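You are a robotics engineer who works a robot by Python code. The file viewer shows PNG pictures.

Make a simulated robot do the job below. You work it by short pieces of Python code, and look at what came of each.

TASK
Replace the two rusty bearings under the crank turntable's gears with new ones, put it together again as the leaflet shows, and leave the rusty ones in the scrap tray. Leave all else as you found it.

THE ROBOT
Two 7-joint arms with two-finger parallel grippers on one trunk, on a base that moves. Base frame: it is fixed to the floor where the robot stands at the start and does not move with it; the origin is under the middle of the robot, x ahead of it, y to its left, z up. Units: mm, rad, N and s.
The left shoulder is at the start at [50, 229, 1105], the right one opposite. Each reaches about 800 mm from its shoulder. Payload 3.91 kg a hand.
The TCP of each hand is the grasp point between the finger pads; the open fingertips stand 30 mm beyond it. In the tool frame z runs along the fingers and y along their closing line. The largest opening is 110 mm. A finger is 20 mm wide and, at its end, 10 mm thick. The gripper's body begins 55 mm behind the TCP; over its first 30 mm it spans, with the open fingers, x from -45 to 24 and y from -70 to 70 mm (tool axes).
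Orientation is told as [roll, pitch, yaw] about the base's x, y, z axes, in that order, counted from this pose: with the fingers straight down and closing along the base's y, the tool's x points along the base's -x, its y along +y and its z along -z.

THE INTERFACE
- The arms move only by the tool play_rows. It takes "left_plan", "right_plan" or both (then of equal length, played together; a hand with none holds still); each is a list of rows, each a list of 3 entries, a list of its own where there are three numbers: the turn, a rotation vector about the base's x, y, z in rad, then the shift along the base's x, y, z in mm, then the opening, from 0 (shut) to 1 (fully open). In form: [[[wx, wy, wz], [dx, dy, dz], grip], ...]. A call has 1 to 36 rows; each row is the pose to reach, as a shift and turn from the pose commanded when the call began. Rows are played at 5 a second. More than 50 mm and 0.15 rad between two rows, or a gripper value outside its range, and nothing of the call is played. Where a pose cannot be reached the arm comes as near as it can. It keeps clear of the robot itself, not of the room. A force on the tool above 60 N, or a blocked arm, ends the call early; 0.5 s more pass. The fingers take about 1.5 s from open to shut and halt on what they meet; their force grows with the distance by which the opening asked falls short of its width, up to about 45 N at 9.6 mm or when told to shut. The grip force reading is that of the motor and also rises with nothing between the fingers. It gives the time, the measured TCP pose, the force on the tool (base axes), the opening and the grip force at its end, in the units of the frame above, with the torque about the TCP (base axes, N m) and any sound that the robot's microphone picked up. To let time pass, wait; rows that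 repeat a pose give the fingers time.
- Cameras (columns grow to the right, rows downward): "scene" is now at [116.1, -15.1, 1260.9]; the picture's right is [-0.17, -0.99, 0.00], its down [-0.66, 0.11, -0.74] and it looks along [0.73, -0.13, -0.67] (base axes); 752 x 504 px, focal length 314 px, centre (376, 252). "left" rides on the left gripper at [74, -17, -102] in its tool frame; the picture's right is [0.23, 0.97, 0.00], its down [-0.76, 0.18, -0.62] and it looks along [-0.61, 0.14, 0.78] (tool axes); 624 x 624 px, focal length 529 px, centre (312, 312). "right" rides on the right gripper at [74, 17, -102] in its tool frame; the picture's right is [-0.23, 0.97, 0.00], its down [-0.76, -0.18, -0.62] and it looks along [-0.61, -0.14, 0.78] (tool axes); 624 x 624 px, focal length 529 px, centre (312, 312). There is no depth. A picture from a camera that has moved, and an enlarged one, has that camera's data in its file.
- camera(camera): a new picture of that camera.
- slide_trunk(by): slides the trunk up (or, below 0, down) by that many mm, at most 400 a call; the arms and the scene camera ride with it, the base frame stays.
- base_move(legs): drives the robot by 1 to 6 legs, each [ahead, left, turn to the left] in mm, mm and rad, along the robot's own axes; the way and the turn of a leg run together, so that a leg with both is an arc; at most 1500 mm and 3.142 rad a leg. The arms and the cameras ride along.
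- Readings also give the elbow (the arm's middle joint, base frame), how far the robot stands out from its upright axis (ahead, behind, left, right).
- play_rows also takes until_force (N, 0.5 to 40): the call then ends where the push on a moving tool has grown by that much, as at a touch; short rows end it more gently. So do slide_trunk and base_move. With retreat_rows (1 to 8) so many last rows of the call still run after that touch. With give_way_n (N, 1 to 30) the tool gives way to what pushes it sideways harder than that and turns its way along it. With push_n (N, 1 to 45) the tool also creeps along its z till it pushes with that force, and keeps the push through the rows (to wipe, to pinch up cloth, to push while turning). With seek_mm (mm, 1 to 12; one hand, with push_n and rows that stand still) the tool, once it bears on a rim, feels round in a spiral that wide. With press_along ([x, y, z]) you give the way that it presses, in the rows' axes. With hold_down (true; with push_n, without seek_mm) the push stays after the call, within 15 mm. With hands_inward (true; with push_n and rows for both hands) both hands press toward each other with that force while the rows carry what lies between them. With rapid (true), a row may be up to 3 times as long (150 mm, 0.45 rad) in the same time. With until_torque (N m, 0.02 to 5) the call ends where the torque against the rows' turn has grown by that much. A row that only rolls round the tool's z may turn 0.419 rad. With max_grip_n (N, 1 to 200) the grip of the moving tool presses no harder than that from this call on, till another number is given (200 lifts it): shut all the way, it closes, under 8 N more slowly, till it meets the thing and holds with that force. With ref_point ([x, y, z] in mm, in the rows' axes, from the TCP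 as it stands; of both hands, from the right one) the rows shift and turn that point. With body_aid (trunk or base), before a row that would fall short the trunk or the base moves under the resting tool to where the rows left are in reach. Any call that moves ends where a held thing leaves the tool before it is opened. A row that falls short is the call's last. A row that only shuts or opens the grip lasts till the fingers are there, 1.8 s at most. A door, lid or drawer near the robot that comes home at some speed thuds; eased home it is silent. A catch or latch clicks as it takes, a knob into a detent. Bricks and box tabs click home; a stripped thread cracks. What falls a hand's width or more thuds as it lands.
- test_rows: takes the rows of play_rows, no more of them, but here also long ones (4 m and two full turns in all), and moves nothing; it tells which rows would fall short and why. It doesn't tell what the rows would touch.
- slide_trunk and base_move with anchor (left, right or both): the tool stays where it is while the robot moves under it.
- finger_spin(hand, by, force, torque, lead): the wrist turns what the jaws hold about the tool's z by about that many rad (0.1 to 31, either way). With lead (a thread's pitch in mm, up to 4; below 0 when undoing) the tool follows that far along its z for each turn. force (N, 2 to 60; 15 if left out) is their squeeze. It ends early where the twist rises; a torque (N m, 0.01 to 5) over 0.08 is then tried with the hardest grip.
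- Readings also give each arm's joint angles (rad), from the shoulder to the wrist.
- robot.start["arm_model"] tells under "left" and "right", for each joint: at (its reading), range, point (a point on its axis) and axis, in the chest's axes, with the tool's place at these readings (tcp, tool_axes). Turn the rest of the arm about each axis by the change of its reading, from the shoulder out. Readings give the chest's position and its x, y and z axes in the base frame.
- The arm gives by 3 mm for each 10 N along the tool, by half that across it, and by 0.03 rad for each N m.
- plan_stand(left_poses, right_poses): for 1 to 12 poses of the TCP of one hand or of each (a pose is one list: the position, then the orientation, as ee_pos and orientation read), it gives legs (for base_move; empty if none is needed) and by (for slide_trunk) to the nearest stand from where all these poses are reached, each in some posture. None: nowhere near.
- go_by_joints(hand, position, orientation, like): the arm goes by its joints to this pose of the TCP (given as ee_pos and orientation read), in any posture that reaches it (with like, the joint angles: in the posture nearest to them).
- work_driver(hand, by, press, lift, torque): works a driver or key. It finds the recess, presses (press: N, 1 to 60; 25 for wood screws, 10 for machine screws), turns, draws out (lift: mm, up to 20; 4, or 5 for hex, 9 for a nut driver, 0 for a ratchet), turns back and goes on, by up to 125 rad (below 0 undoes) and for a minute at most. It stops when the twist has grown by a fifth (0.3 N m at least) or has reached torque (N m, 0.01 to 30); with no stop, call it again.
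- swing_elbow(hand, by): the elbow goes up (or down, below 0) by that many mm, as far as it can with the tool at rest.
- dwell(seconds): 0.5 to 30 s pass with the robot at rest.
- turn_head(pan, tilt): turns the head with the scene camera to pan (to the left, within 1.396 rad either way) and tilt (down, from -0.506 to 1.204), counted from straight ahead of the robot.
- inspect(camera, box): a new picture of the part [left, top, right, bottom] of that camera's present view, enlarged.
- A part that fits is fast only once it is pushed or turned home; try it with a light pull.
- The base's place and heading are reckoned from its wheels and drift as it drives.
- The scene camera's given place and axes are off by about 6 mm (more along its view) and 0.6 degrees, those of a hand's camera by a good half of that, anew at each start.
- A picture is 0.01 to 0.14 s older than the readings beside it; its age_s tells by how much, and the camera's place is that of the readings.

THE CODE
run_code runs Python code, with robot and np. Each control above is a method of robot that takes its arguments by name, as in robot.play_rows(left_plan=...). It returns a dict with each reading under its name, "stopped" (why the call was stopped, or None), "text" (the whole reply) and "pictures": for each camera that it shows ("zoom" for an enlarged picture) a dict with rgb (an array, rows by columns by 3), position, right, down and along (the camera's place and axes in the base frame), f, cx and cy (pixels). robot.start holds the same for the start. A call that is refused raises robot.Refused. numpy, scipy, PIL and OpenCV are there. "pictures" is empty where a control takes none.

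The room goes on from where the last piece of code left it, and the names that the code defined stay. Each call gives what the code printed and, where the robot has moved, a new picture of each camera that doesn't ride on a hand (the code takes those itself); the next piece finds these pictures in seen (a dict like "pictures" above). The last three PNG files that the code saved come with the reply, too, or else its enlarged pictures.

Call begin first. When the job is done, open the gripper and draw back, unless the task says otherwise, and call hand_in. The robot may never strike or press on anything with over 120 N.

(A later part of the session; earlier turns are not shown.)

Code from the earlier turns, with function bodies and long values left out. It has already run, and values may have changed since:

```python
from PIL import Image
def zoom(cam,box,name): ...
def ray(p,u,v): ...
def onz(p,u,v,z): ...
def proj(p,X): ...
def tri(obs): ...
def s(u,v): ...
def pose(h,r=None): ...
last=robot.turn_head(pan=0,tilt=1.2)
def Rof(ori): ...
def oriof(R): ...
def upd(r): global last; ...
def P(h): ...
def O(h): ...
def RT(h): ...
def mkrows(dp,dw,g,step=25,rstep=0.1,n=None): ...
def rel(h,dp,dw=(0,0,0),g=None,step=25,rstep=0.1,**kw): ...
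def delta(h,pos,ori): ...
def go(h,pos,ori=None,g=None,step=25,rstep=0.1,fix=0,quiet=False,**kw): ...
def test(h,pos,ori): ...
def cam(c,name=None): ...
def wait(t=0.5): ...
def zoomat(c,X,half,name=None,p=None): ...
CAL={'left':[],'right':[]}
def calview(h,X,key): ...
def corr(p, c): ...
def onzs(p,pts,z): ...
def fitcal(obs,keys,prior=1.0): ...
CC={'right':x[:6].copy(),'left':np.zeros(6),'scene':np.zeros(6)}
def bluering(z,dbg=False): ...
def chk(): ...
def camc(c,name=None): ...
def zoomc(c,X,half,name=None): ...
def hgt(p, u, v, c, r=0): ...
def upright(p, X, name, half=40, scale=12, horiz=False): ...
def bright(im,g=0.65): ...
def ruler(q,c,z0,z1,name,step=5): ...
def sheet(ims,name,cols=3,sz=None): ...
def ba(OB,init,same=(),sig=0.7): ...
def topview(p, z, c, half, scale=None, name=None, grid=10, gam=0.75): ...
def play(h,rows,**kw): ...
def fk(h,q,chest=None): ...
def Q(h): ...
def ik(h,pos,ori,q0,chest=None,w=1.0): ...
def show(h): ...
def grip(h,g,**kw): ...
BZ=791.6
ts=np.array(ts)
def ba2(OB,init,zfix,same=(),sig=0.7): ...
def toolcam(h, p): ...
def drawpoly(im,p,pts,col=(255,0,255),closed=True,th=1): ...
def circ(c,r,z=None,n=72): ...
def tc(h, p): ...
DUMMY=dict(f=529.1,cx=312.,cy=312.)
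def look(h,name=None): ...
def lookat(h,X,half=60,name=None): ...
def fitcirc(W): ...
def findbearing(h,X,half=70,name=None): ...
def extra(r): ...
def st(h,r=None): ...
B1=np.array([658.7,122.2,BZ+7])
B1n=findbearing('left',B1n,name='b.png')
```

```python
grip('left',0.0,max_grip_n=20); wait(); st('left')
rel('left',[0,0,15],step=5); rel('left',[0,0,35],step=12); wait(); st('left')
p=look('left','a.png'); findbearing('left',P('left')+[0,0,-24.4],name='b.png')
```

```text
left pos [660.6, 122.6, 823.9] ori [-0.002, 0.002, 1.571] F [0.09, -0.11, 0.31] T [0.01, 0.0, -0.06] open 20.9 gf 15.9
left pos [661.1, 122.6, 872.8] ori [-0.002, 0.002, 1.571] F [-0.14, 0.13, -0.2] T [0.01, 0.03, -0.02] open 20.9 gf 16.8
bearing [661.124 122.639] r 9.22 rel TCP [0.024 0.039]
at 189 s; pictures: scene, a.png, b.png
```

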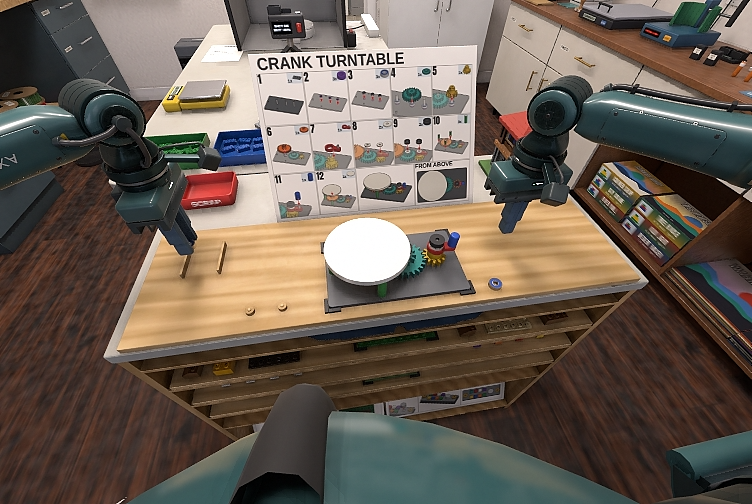

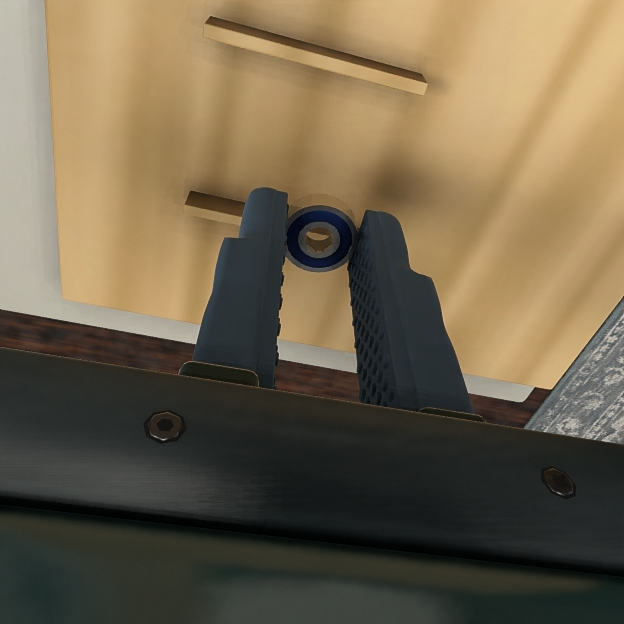

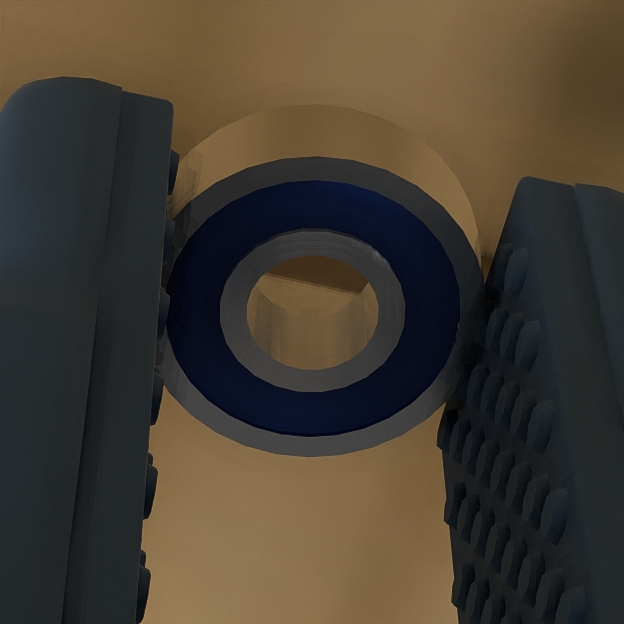

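```python
go('left',[635,-20,880],[0,0,0],step=20,quiet=True)
go('left',[635,-20,832],[0,0,0],step=10,quiet=True)
rel('left',[0,0,-14],step=1.2,until_force=3); st('left')
grip('left',40/110); wait(); 
rel('left',[0,0,45],step=10); wait()
NB1=findbearing('left',[635,-20,BZ+7]); p=look('left','a.png')
go('left',[560,-60,960],[0,0,-0.5],g=0.8,step=20); wait(); VL=look('left','b.png'); show('left')
```

```text
> stopped in row 8 (left hand): the force on the tool changed by as much as was asked; the commanded pose now lies on the row's line, as far along as the tool got
left pos [636.0, -21.0, 823.3] ori [0.0, 0.001, 0.003] F [-0.2, 0.2, 0.8] T [-0.03, -0.02, -0.01] open 20.6 gf 18.1
bearing [636.017 -20.212] r 9.25 rel TCP [ 0.117 -0.212]
left pos [558.1, -61.1, 960.8] ori [0.004, -0.002, -0.502] F [-0.3, -0.4, -1.1] T [0.01, 0.0, -0.04] open 88.0 gf 0.1
left [ 1.614  0.377 -1.412  1.765 -1.499  1.737 -2.248] elbow [486.3, 228.7, 1099.6] chest z 1083.7
at 201 s; pictures: scene, a.png, b.png
```

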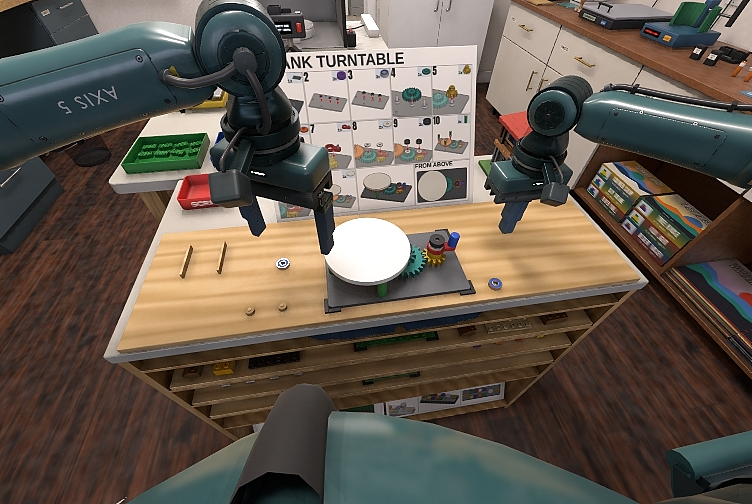

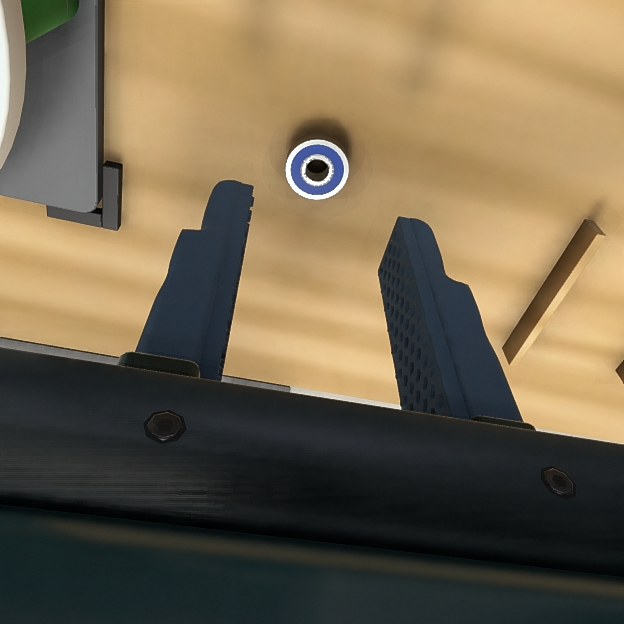

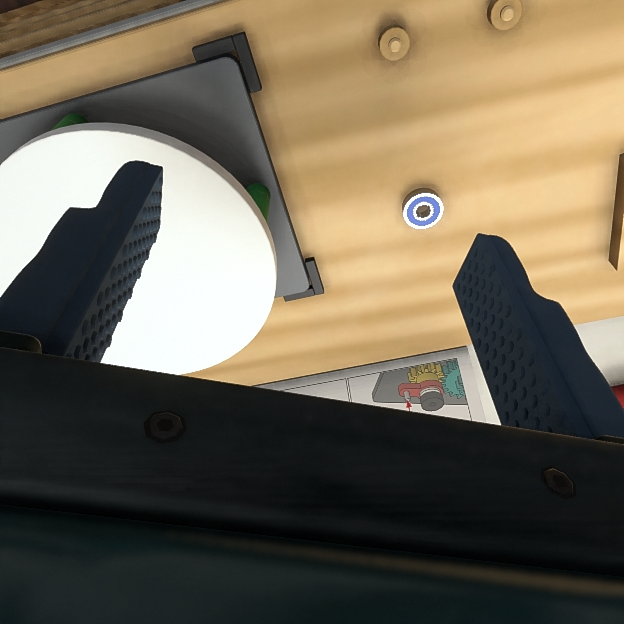

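```python
go('left',[590,-150,985],[0,0,0],g=1,step=20); wait(); VL2=look('left','c.png')
topview(VL,BZ+3,[590,-60],110,name='a.png',grid=20)
topview(VL2,854.5,[590,-160],100,name='b.png',grid=20);
for n,(u,v,z) in dict(peg1=(395,44,BZ+12),peg2=(507,14,BZ+12),edge=(100,27,BZ),edge2=(190,3,BZ)).items(): print(n,onz(VL,u,v,z))
```

```text
left pos [593.4, -149.1, 983.6] ori [0.001, -0.004, -0.001] F [0.0, 0.5, -0.5] T [-0.01, 0.0, -0.01] open 109.9 gf 0.0
peg1 [545.956 -20.841 803.6  ]
peg2 [547.196  28.183 803.6  ]
edge [ 505.44  -149.674  791.6  ]
edge2 [ 507.573 -105.794  791.6  ]
at 203 s; pictures: scene, c.png, a.png, b.png
```

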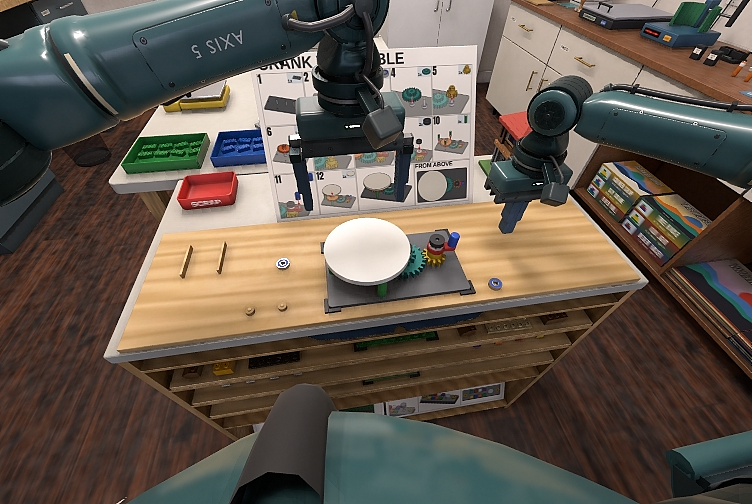

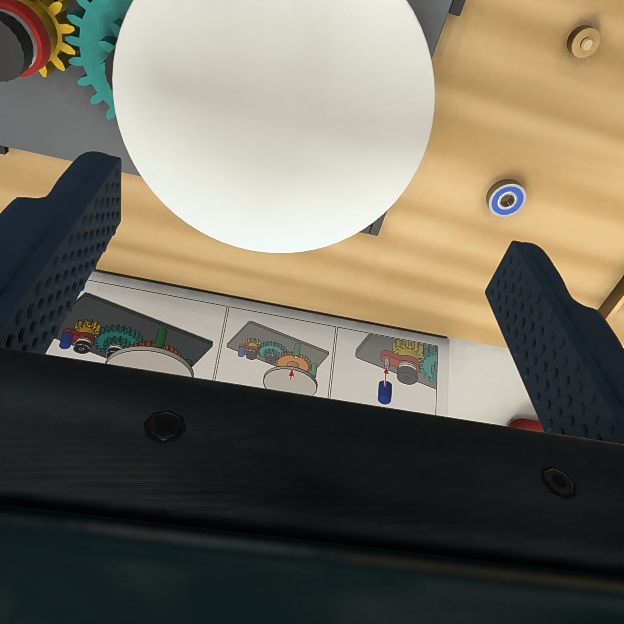

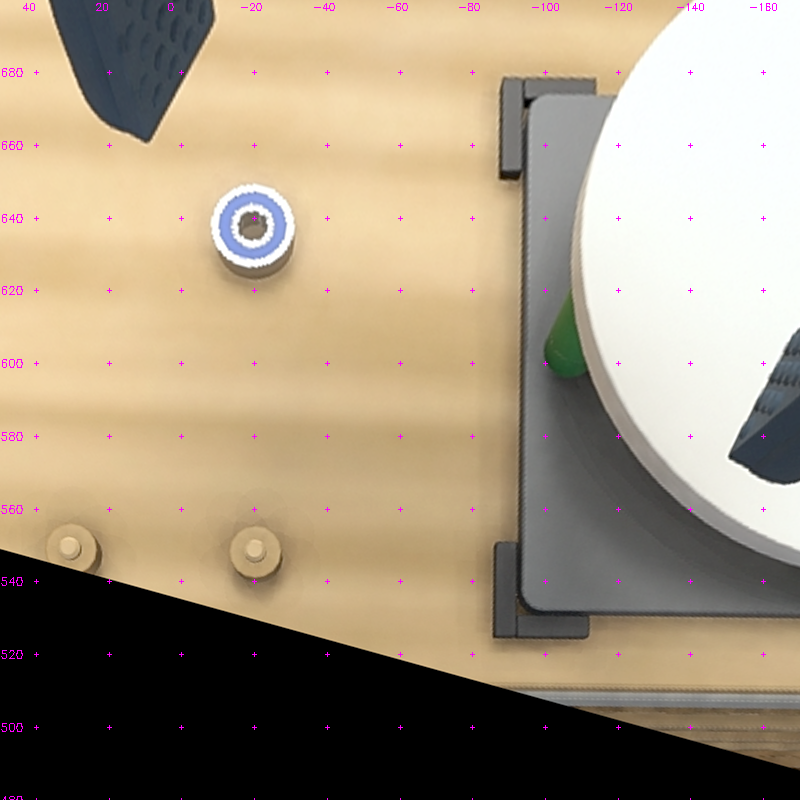

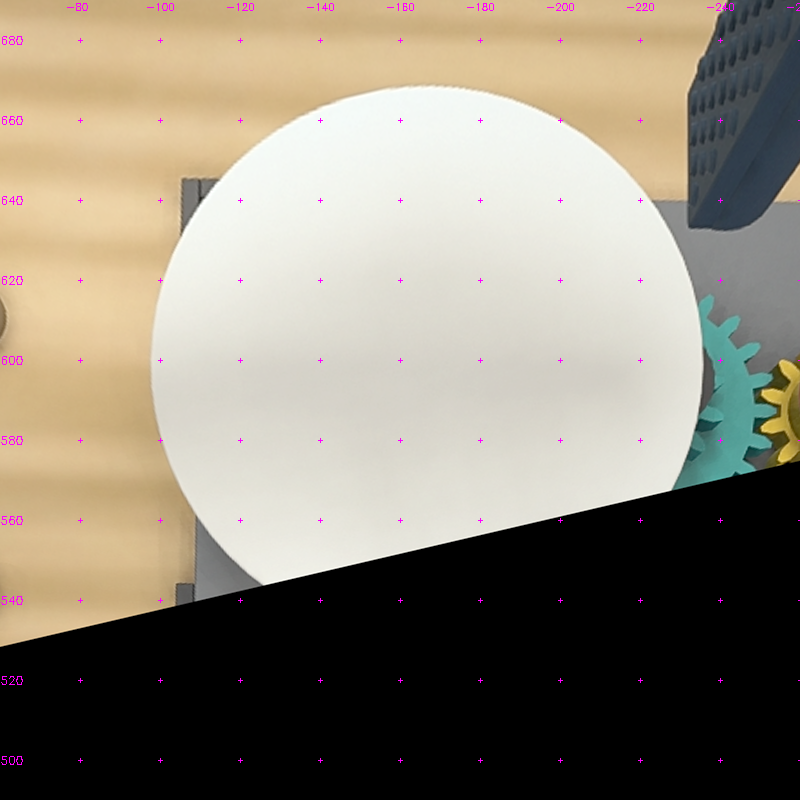

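```python
PC=np.array([599.6,-166.8,849.0])
hd=np.radians(-25); dP=np.array([np.cos(hd),np.sin(hd),0])
RP=np.stack([np.cross([0,0,1.],dP),[0,0,1.],dP],1); oP=oriof(RP); print(oP)
pre=PC-dP*130
for q0 in (Q('left'),[0.5,0.6,-0.8,2,0,1,0],[0.5,0.6,-0.8,2,-1.5,1,-1],[0.5,0.6,-0.8,2,1.5,-1,1]):
    for pos in (pre,PC-dP*79):
        q,e,m,el=ik('left',pos,oP,np.array(q0)); print(q,round(e,1),round(m,2),el)
go('left',[520,-20,960],[0,0,0],step=25,quiet=True)
test('left',[480,-60,930],oP)
Sg=corr(seen['scene'],CC['scene']); print(onz(Sg,382,294,797),onz(Sg,495,283,798),onz(Sg,282,263,798))
```

```text
[ 1.571  0.    -2.007]
[ 1.796 -0.401 -2.552  2.265 -2.862  2.007 -1.933] 38.8 0.0 [ 469.992   -1.572 1130.42 ]
[ 1.85  -0.401 -2.561  2.132 -2.862  1.847 -1.941] 36.9 0.0 [ 467.16    -1.43  1145.218]
[ 0.018  0.441 -1.142  2.217 -1.136 -0.819 -0.335] 0.0 0.3 [206.017 245.753 795.827]
[ 0.161  0.36  -1.13   2.095 -1.017 -0.814 -0.351] 0.0 0.42 [248.396 222.051 792.4  ]
[ 0.018  0.441 -1.142  2.217 -1.136 -0.819 -0.335] 0.0 0.3 [206.006 245.748 795.825]
[ 0.161  0.36  -1.13   2.095 -1.017 -0.814 -0.351] 0.0 0.42 [248.395 222.05  792.4  ]
[ 0.018  0.441 -1.142  2.217 -1.136 -0.819 -0.335] 0.0 0.3 [206.022 245.755 795.828]
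[ 0.161  0.36  -1.13   2.095 -1.017 -0.814 -0.351] 0.0 0.42 [248.4   222.053 792.402]
left hand would fall short: row 9, 10, 11, 12 (row 9: joint 4 at its end (1 is at the shoulder); short by 5.0 mm and 0.209 rad; the last pose is in reach with the trunk moved by 50.0 mm; with body_aid the robot looks for a place from which the rows are in reach)
[ 534.188 -171.374  797.   ] [ 523.227 -362.755  798.   ] [627.855  -8.11  798.   ]
at 205 s; pictures: scene
```

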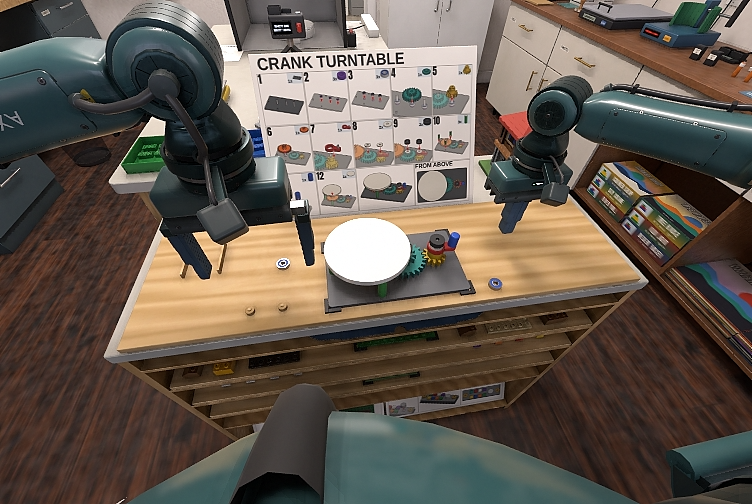

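```python
r=upd(robot.slide_trunk(by=45)); extra(r); show('left'); show('right'); st('left'); st('right')
tg=np.array([500,-40,930.])
q,e,m,el=ik('left',tg,oP,np.array([0.02,0.44,-1.14,2.2,-1.14,-0.82,-0.33])); print(q,e,m,el)
qa=Q('left')
for t in np.linspace(0,1,7):
    p_,R_,e_=fk('left',qa+(q-qa)*t); print(np.round(p_),R_[:,2],np.round(e_))
```

```text
left [ 1.616  0.532 -1.393  1.979 -1.45   1.738 -1.684] elbow [468.0, 272.0, 1143.7] chest z 1126.5
right [ 1.513  1.035 -1.585  1.676  1.538 -1.511  0.642] elbow [366.9, -585.8, 1119.0] chest z 1126.5
left pos [519.6, -22.0, 1005.2] ori [-0.002, 0.004, -0.001] F [-0.7, 1.1, 0.3] T [0.01, -0.02, 0.02] open 109.9 gf 0.1
right pos [617.7, -421.5, 907.0] ori [0.002, 0.002, 0.002] F [0.6, 0.6, -0.3] T [-0.02, -0.02, -0.02] open 0.0 gf 34.7
[ 0.036  0.678 -0.988  2.41  -0.922 -0.786 -0.349] 0.006993428968781478 0.10376077610301637 [211.115 312.025 875.204]
[ 519.  -21. 1005.] [-0.004 -0.001 -1.   ] [ 468.  271. 1143.]
[ 463. -100.  967.] [-0.252 -0.457 -0.853] [ 459.  278. 1072.]
[ 423. -157.  980.] [-0.355 -0.806 -0.474] [ 433.  285. 1007.]
[ 420. -180. 1012.] [-0.202 -0.979 -0.036] [391. 292. 952.]
[ 452. -164. 1026.] [ 0.172 -0.952  0.253] [338. 298. 910.]
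[ 491. -114.  998.] [ 0.609 -0.748  0.262] [276. 305. 884.]
[500. -40. 930.] [ 0.906 -0.423  0.   ] [211. 312. 875.]
at 206 s; pictures: scene
```

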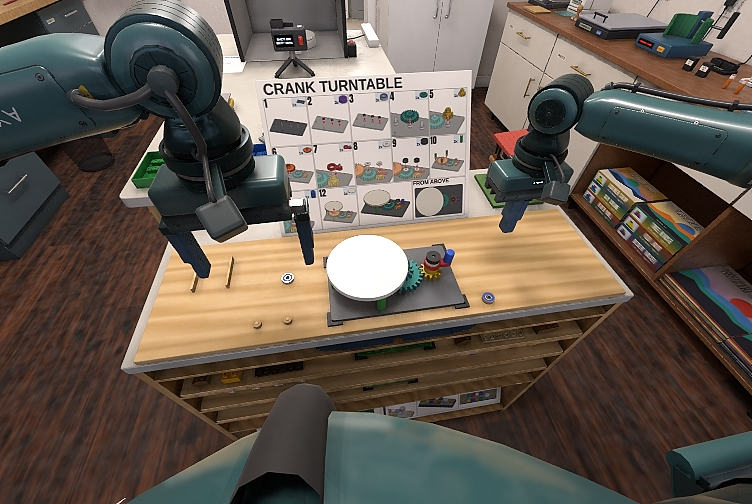

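```python
grip('left',30/110,max_grip_n=200)
tg=np.array([530,-60,950.])
q,e,m,el=ik('left',tg,oP,np.array([0.02,0.44,-1.14,2.2,-1.14,-0.82,-0.33])); print(q,e,m,el)
try:
    r=upd(robot.go_by_joints(hand='left',position=tg.tolist(),orientation=oP.tolist(),like=q.tolist())); extra(r); st('left'); show('left')
except robot.Refused as e: print(e)
p=look('left','a.png')
```

```text
[ 0.124  0.554 -0.941  2.37  -0.732 -0.801 -0.529] 0.005682413318708022 0.14315355957024334 [236.627 279.724 857.971]
left pos [529.3, -59.1, 950.3] ori [1.567, 0.003, -2.006] F [-0.1, 0.4, 0.4] T [0.03, -0.01, 0.0] open 30.5 gf 0.1
left [ 0.935  0.716 -1.756  2.367 -0.778 -1.285  0.049] elbow [388.8, 318.8, 982.7] chest z 1130.2
at 212 s; pictures: scene, a.png
```

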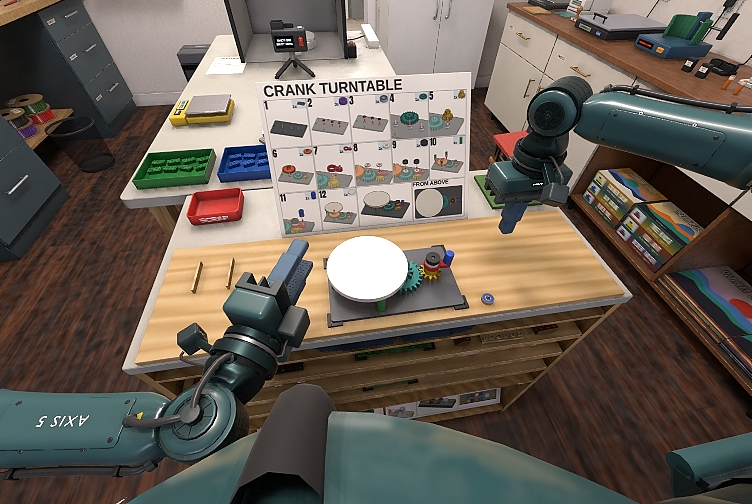

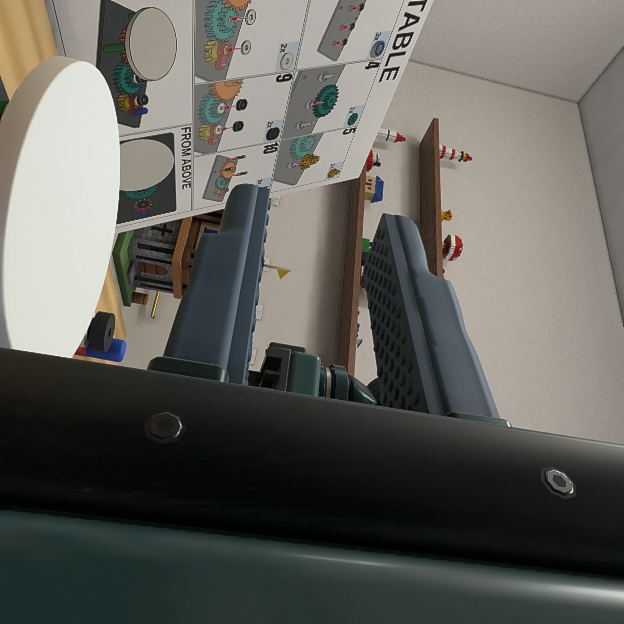

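```python
pre=PC-dP*122
test('left',[pre[0],pre[1],930],oP)
go('left',[pre[0],pre[1],930],oP,step=15,quiet=True)
go('left',pre,oP,step=8,until_force=5); wait(); show('left')
p=look('left','a.png')
z=lookat('left',PC+[0,0,-10],150)
q=upright(z,PC-dP*30+[0,0,-15],'b.png',half=60,scale=7)
```

```text
every row is in reach
left pos [486.9, -118.1, 847.5] ori [1.577, 0.002, -2.007] F [0.5, 0.1, 0.4] T [-0.04, -0.04, 0.04] open 30.5 gf 0.0
left [ 0.714  0.459 -1.887  2.053 -1.054 -1.377  0.152] elbow [373.2, 251.7, 910.0] chest z 1128.5
at 218 s; pictures: scene, a.png, b.png
```

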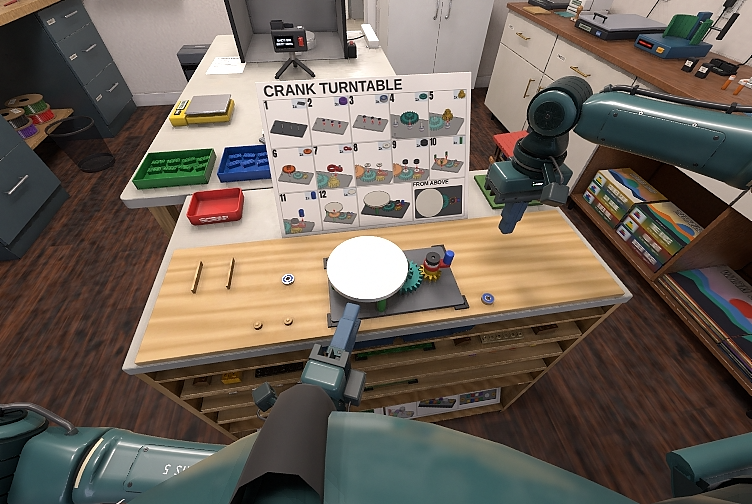

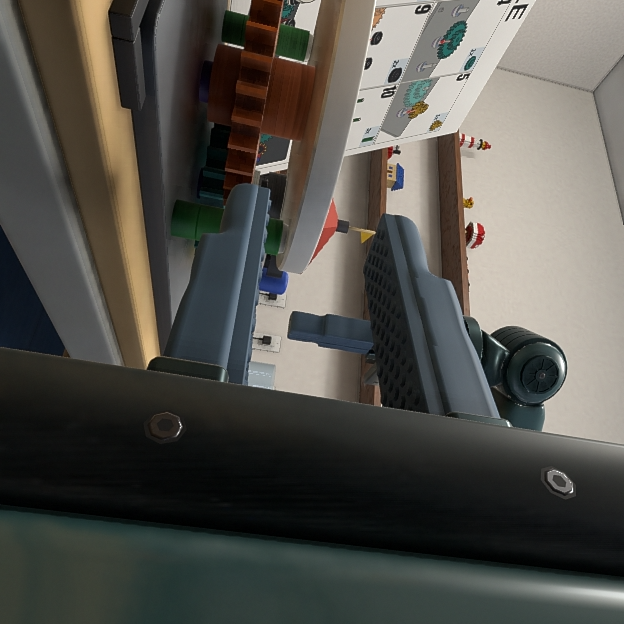

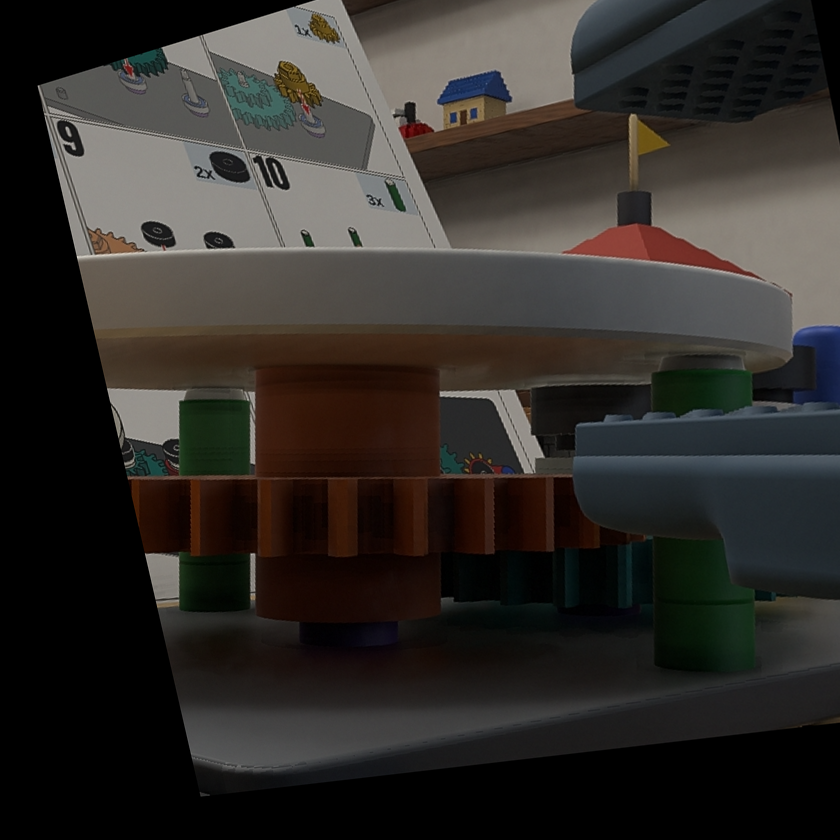

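```python
go('left',PC-dP*105,oP,step=4,until_force=4); wait()
z=lookat('left',PC-dP*30+[0,0,-5],170)
q=upright(z,PC-dP*25+[0,0,-12],None,half=62,scale=7.5); im=bright(q['rgb'],0.6).copy()
for zz in (844,854): drawpoly(im,q,circ(PC,69.5,zz))
for zz in (844,826,802): drawpoly(im,q,circ(PC,15,zz),(0,255,0))
Image.fromarray(im).save('a.png')
```

```text
left pos [505.1, -122.0, 850.4] ori [1.577, 0.002, -2.007] F [0.0, -1.2, 1.0] T [-0.02, 0.01, 0.0] open 30.5 gf 0.0
at 219 s; pictures: scene, a.png
```

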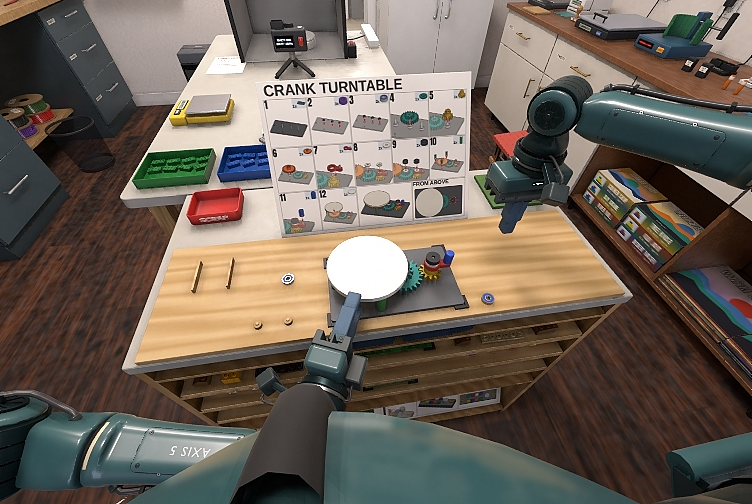

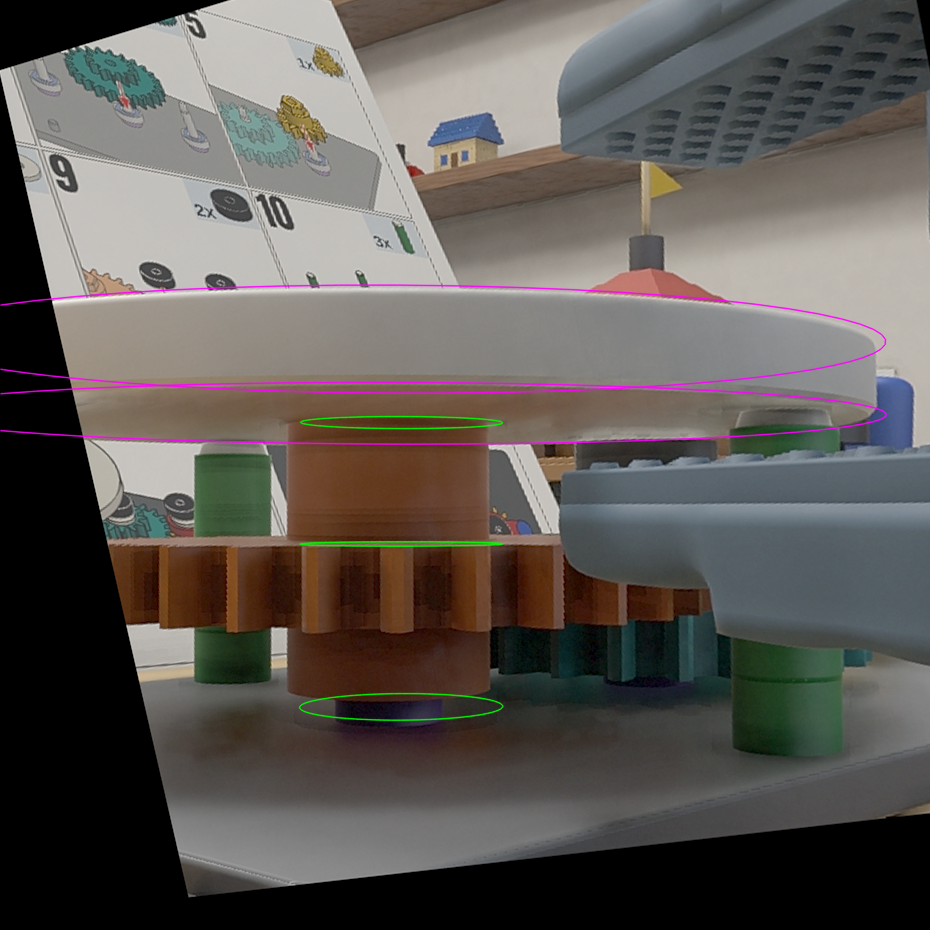

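```python
go('left',PC+[0.5,1,0.3]-dP*78,oP,step=3,until_force=4); wait(); st('left')
def side(name,ctr=None,half=62):
    ctr=PC-dP*10+[0,0,-8] if ctr is None else ctr
    z=lookat('left',ctr,170)
    q=upright(z,ctr,None,half=half,scale=465/half); q['rgb']=bright(q['rgb'],0.6)
    if name: Image.fromarray(q['rgb']).save(name)
    return z,q
PL_before=side('a.png'); 
grip('left',0.0,max_grip_n=40); wait(1.0); st('left')
PL_grip=side('b.png'); PL_pose=(P('left'),O('left'),Q('left'),np.array(last['chest position']))
```

```text
left pos [529.9, -134.7, 849.6] ori [1.566, -0.001, -2.008] F [-0.4, 0.0, -0.2] T [0.03, 0.01, 0.03] open 30.5 gf 0.0
left pos [529.8, -134.7, 849.6] ori [1.566, -0.001, -2.008] F [-0.18, 0.2, -0.27] T [0.0, 0.0, -0.02] open 30.5 gf 0.1
left pos [530.0, -134.4, 849.8] ori [1.563, 0.0, -2.006] F [-0.1, -0.13, -0.03] T [0.03, 0.01, -0.03] open 9.2 gf 37.3
at 224 s; pictures: scene, a.png, b.png
```

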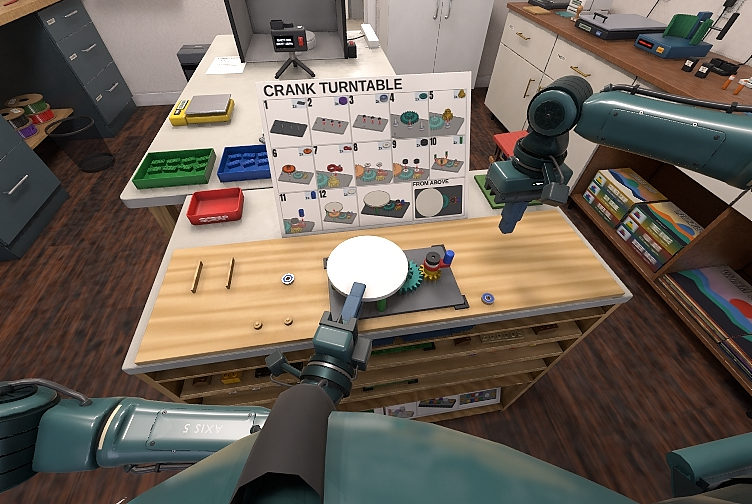

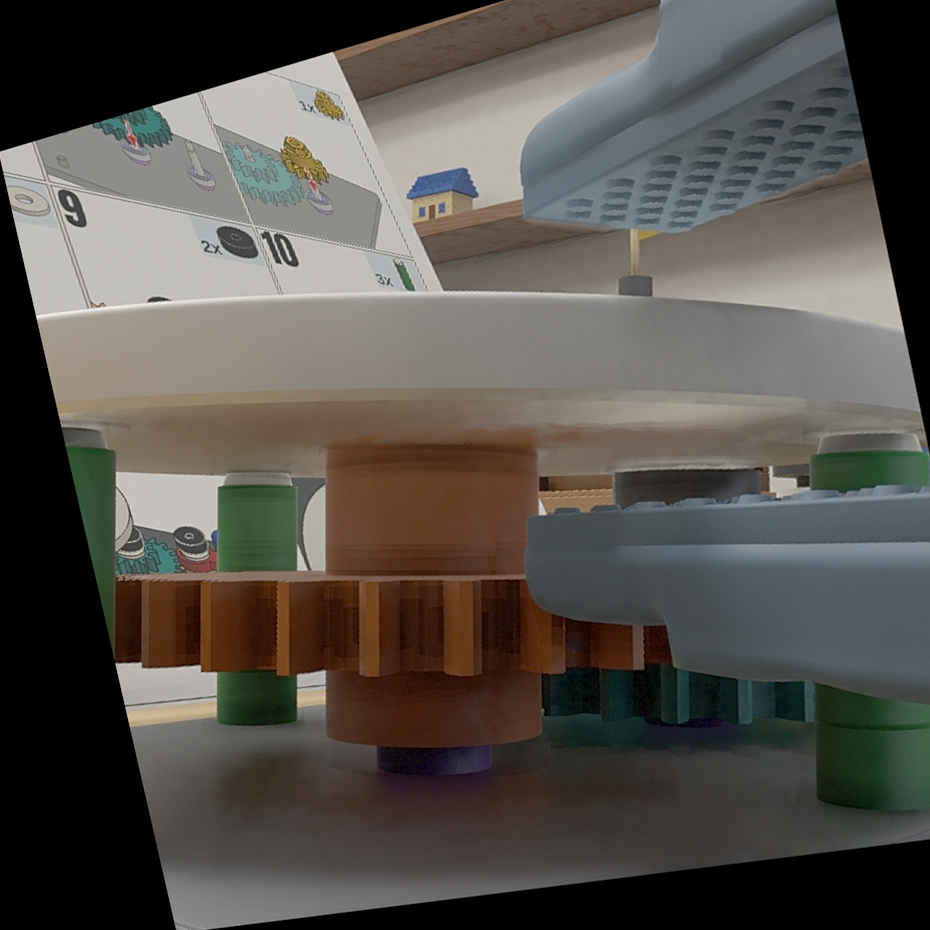

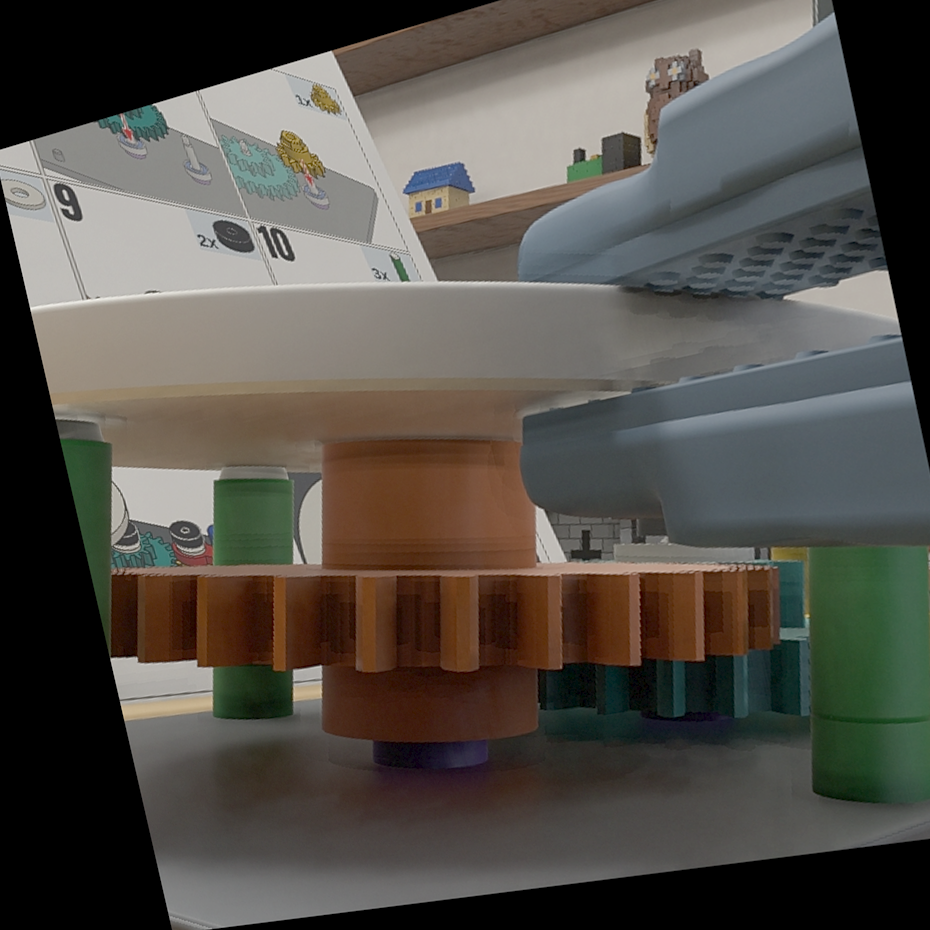

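```python
rel('left',[0,0,5],step=1,until_force=8); wait(); st('left'); PL_5=side('a.png')
if not last['stopped']:
    rel('left',[0,0,7],step=1,until_force=8); wait(); st('left'); PL_12=side('b.png'); PL_12pose=(P('left'),O('left'))
```

```text
left pos [529.3, -132.8, 853.7] ori [1.562, 0.0, -2.008] F [0.11, -0.53, -0.96] T [0.06, 0.06, -0.04] open 9.2 gf 37.0
left pos [528.8, -133.0, 861.0] ori [1.562, 0.0, -2.006] F [0.03, 0.03, -0.88] T [0.02, 0.06, -0.04] open 9.2 gf 37.2
at 228 s; pictures: scene, a.png, b.png
```

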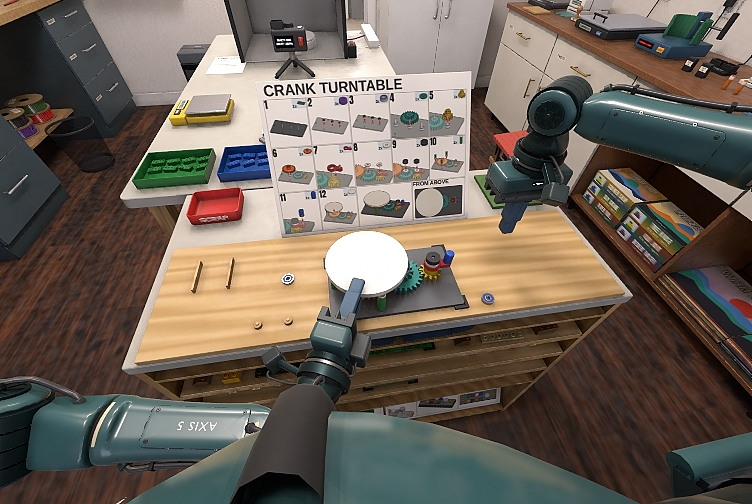

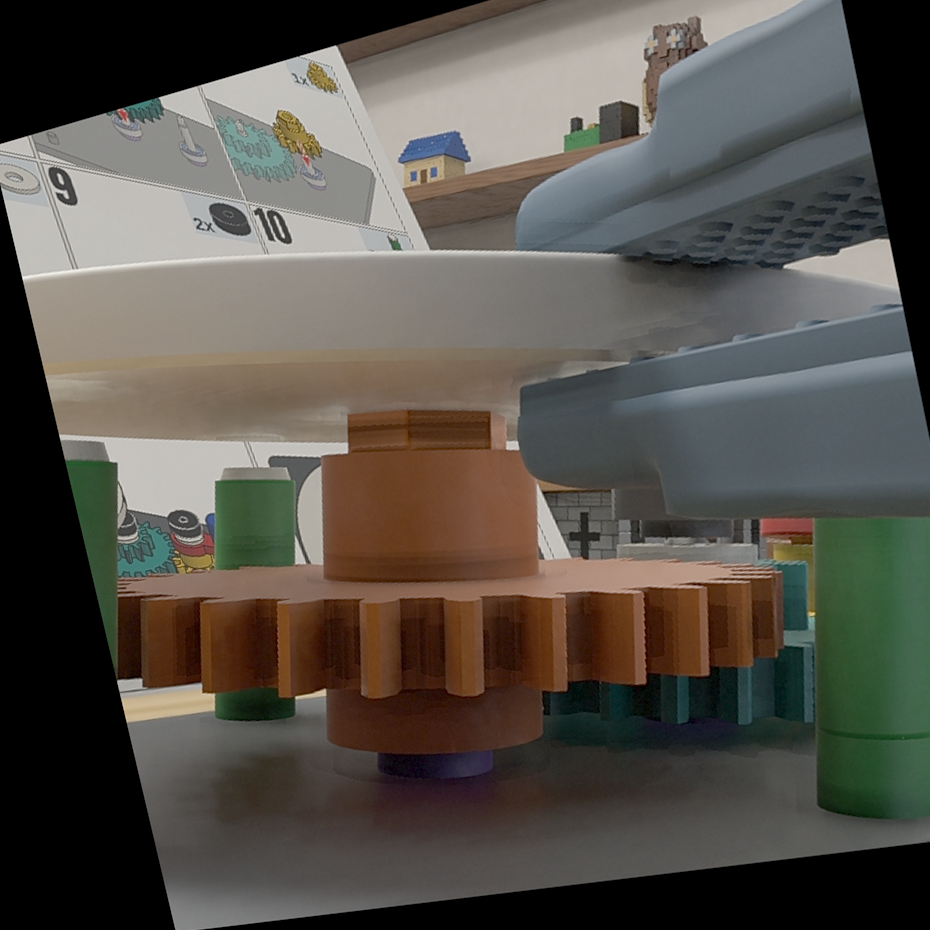

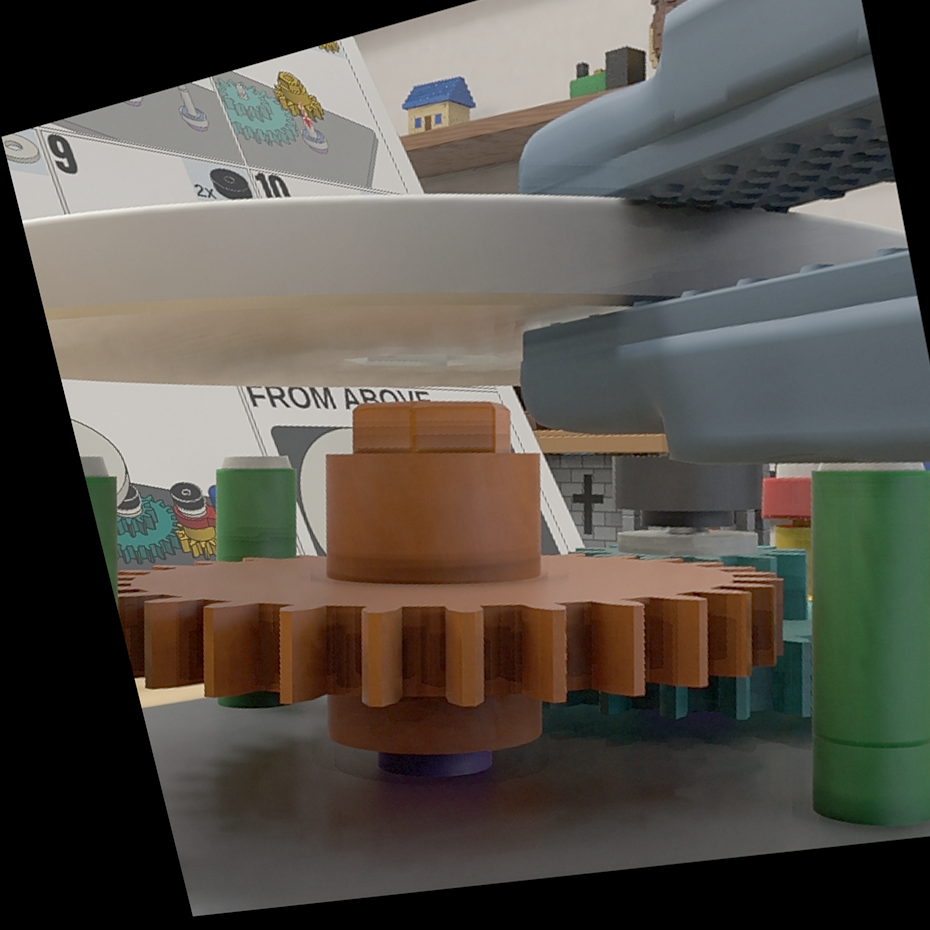

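```python
rel('left',[0,0,40],step=6); wait()
PL_52=side('a.png',ctr=PC+[0,0,25]); PL_52pose=(P('left'),O('left'))
test('left',[530,200,900],oP)
go('left',[530,200,905],oP,step=15); wait(); show('left'); st('left')
```

```text
every row is in reach
left pos [530.2, 203.9, 907.3] ori [1.572, 0.003, -2.009] F [0.2, -0.5, -0.7] T [0.02, 0.07, 0.03] open 9.2 gf 37.8
left [ 0.906  1.573 -1.829  2.185 -1.62  -0.81   1.124] elbow [201.0, 439.7, 1111.3] chest z 1128.3
left pos [530.1, 203.5, 907.4] ori [1.572, 0.003, -2.009] F [-0.11, 0.1, -0.82] T [0.06, 0.08, 0.01] open 9.2 gf 37.4
at 236 s; pictures: scene, a.png
```

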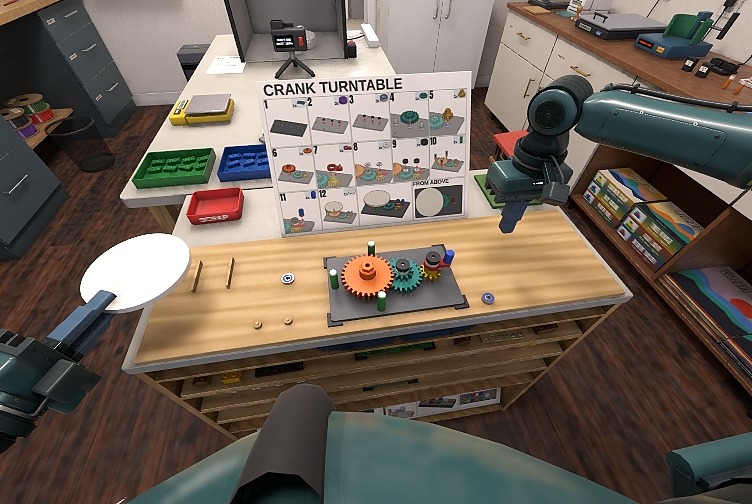

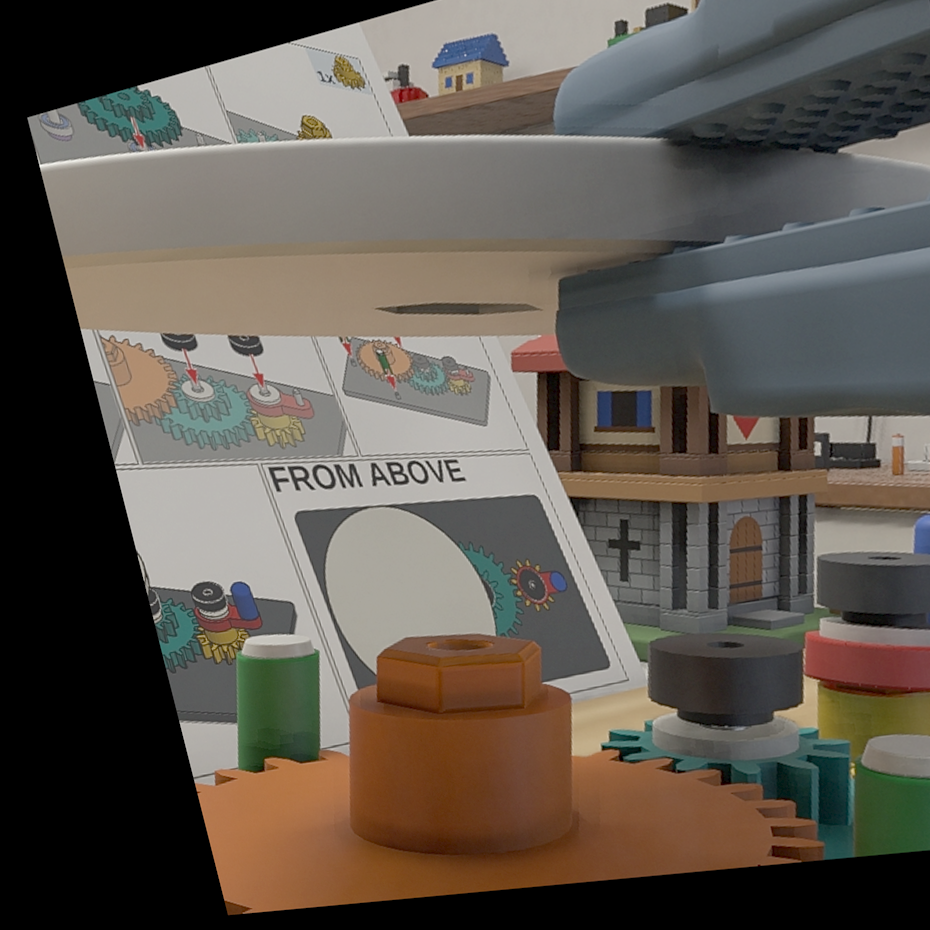

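```python
go('left',[585,200,905],oP,step=15,quiet=True); show('left')
go('right',[590,-330,930],[0,0,0],g=1.0,step=20,quiet=True)
INIT=[]
for pos,yaw in [([590,-235,925],0),([590,-180,925],0),([600,-180,925],1.57),([600,-240,925],1.57),([600,-215,925],-1.57)]:
    go('right',pos,[0,0,yaw],step=20,rstep=0.1,quiet=True); wait()
    p=look('right'); zs=[lookat('right',X,h_) for X,h_ in (([600,-166,830],140),([599,-228,825],120),([598,-282,830],110))]
    INIT.append((p,zs)); print(P('right'),O('right'),Q('right'))
topview(INIT[1][1][0],825.5,[600,-166],70,name='a.png'); topview(INIT[0][1][1],814,[599,-228],60,name='b.png')
sheet([i[0]['rgb'] for i in INIT],'c.png',sz=480)
```

```text
left [ 0.951  1.442 -1.754  2.053 -1.539 -0.726  1.143] elbow [236.1, 437.8, 1088.9] chest z 1128.3
[ 590.1 -233.4  925.8] [ 0.003 -0.001  0.001] [ 1.499  0.653 -1.553  1.81   1.51  -1.555  1.155]
[ 588.9 -180.3  923.4] [ 0.003 -0.001  0.001] [ 1.492  0.497 -1.546  1.738  1.499 -1.566  1.237]
[ 602.3 -179.5  925.6] [-0.003  0.003  1.562] [ 1.539  0.478 -1.585  1.686  1.536 -1.546 -0.354]
[ 601.2 -238.3  926.3] [ 0.001 -0.002  1.572] [ 1.531  0.651 -1.573  1.765  1.536 -1.552 -0.457]
   > right hand out of reach, approached as far as the arm can: row 27 (row 27: joint 7 at its end (1 is at the shoulder); short by 2.0 mm and 0.07 rad)
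[ 599.  -223.   923.1] [ 0.002 -0.001 -2.119] [ 1.555  0.606 -1.618  1.754  1.548 -1.52  -3.014]
at 254 s; pictures: scene, a.png, b.png, c.png
```

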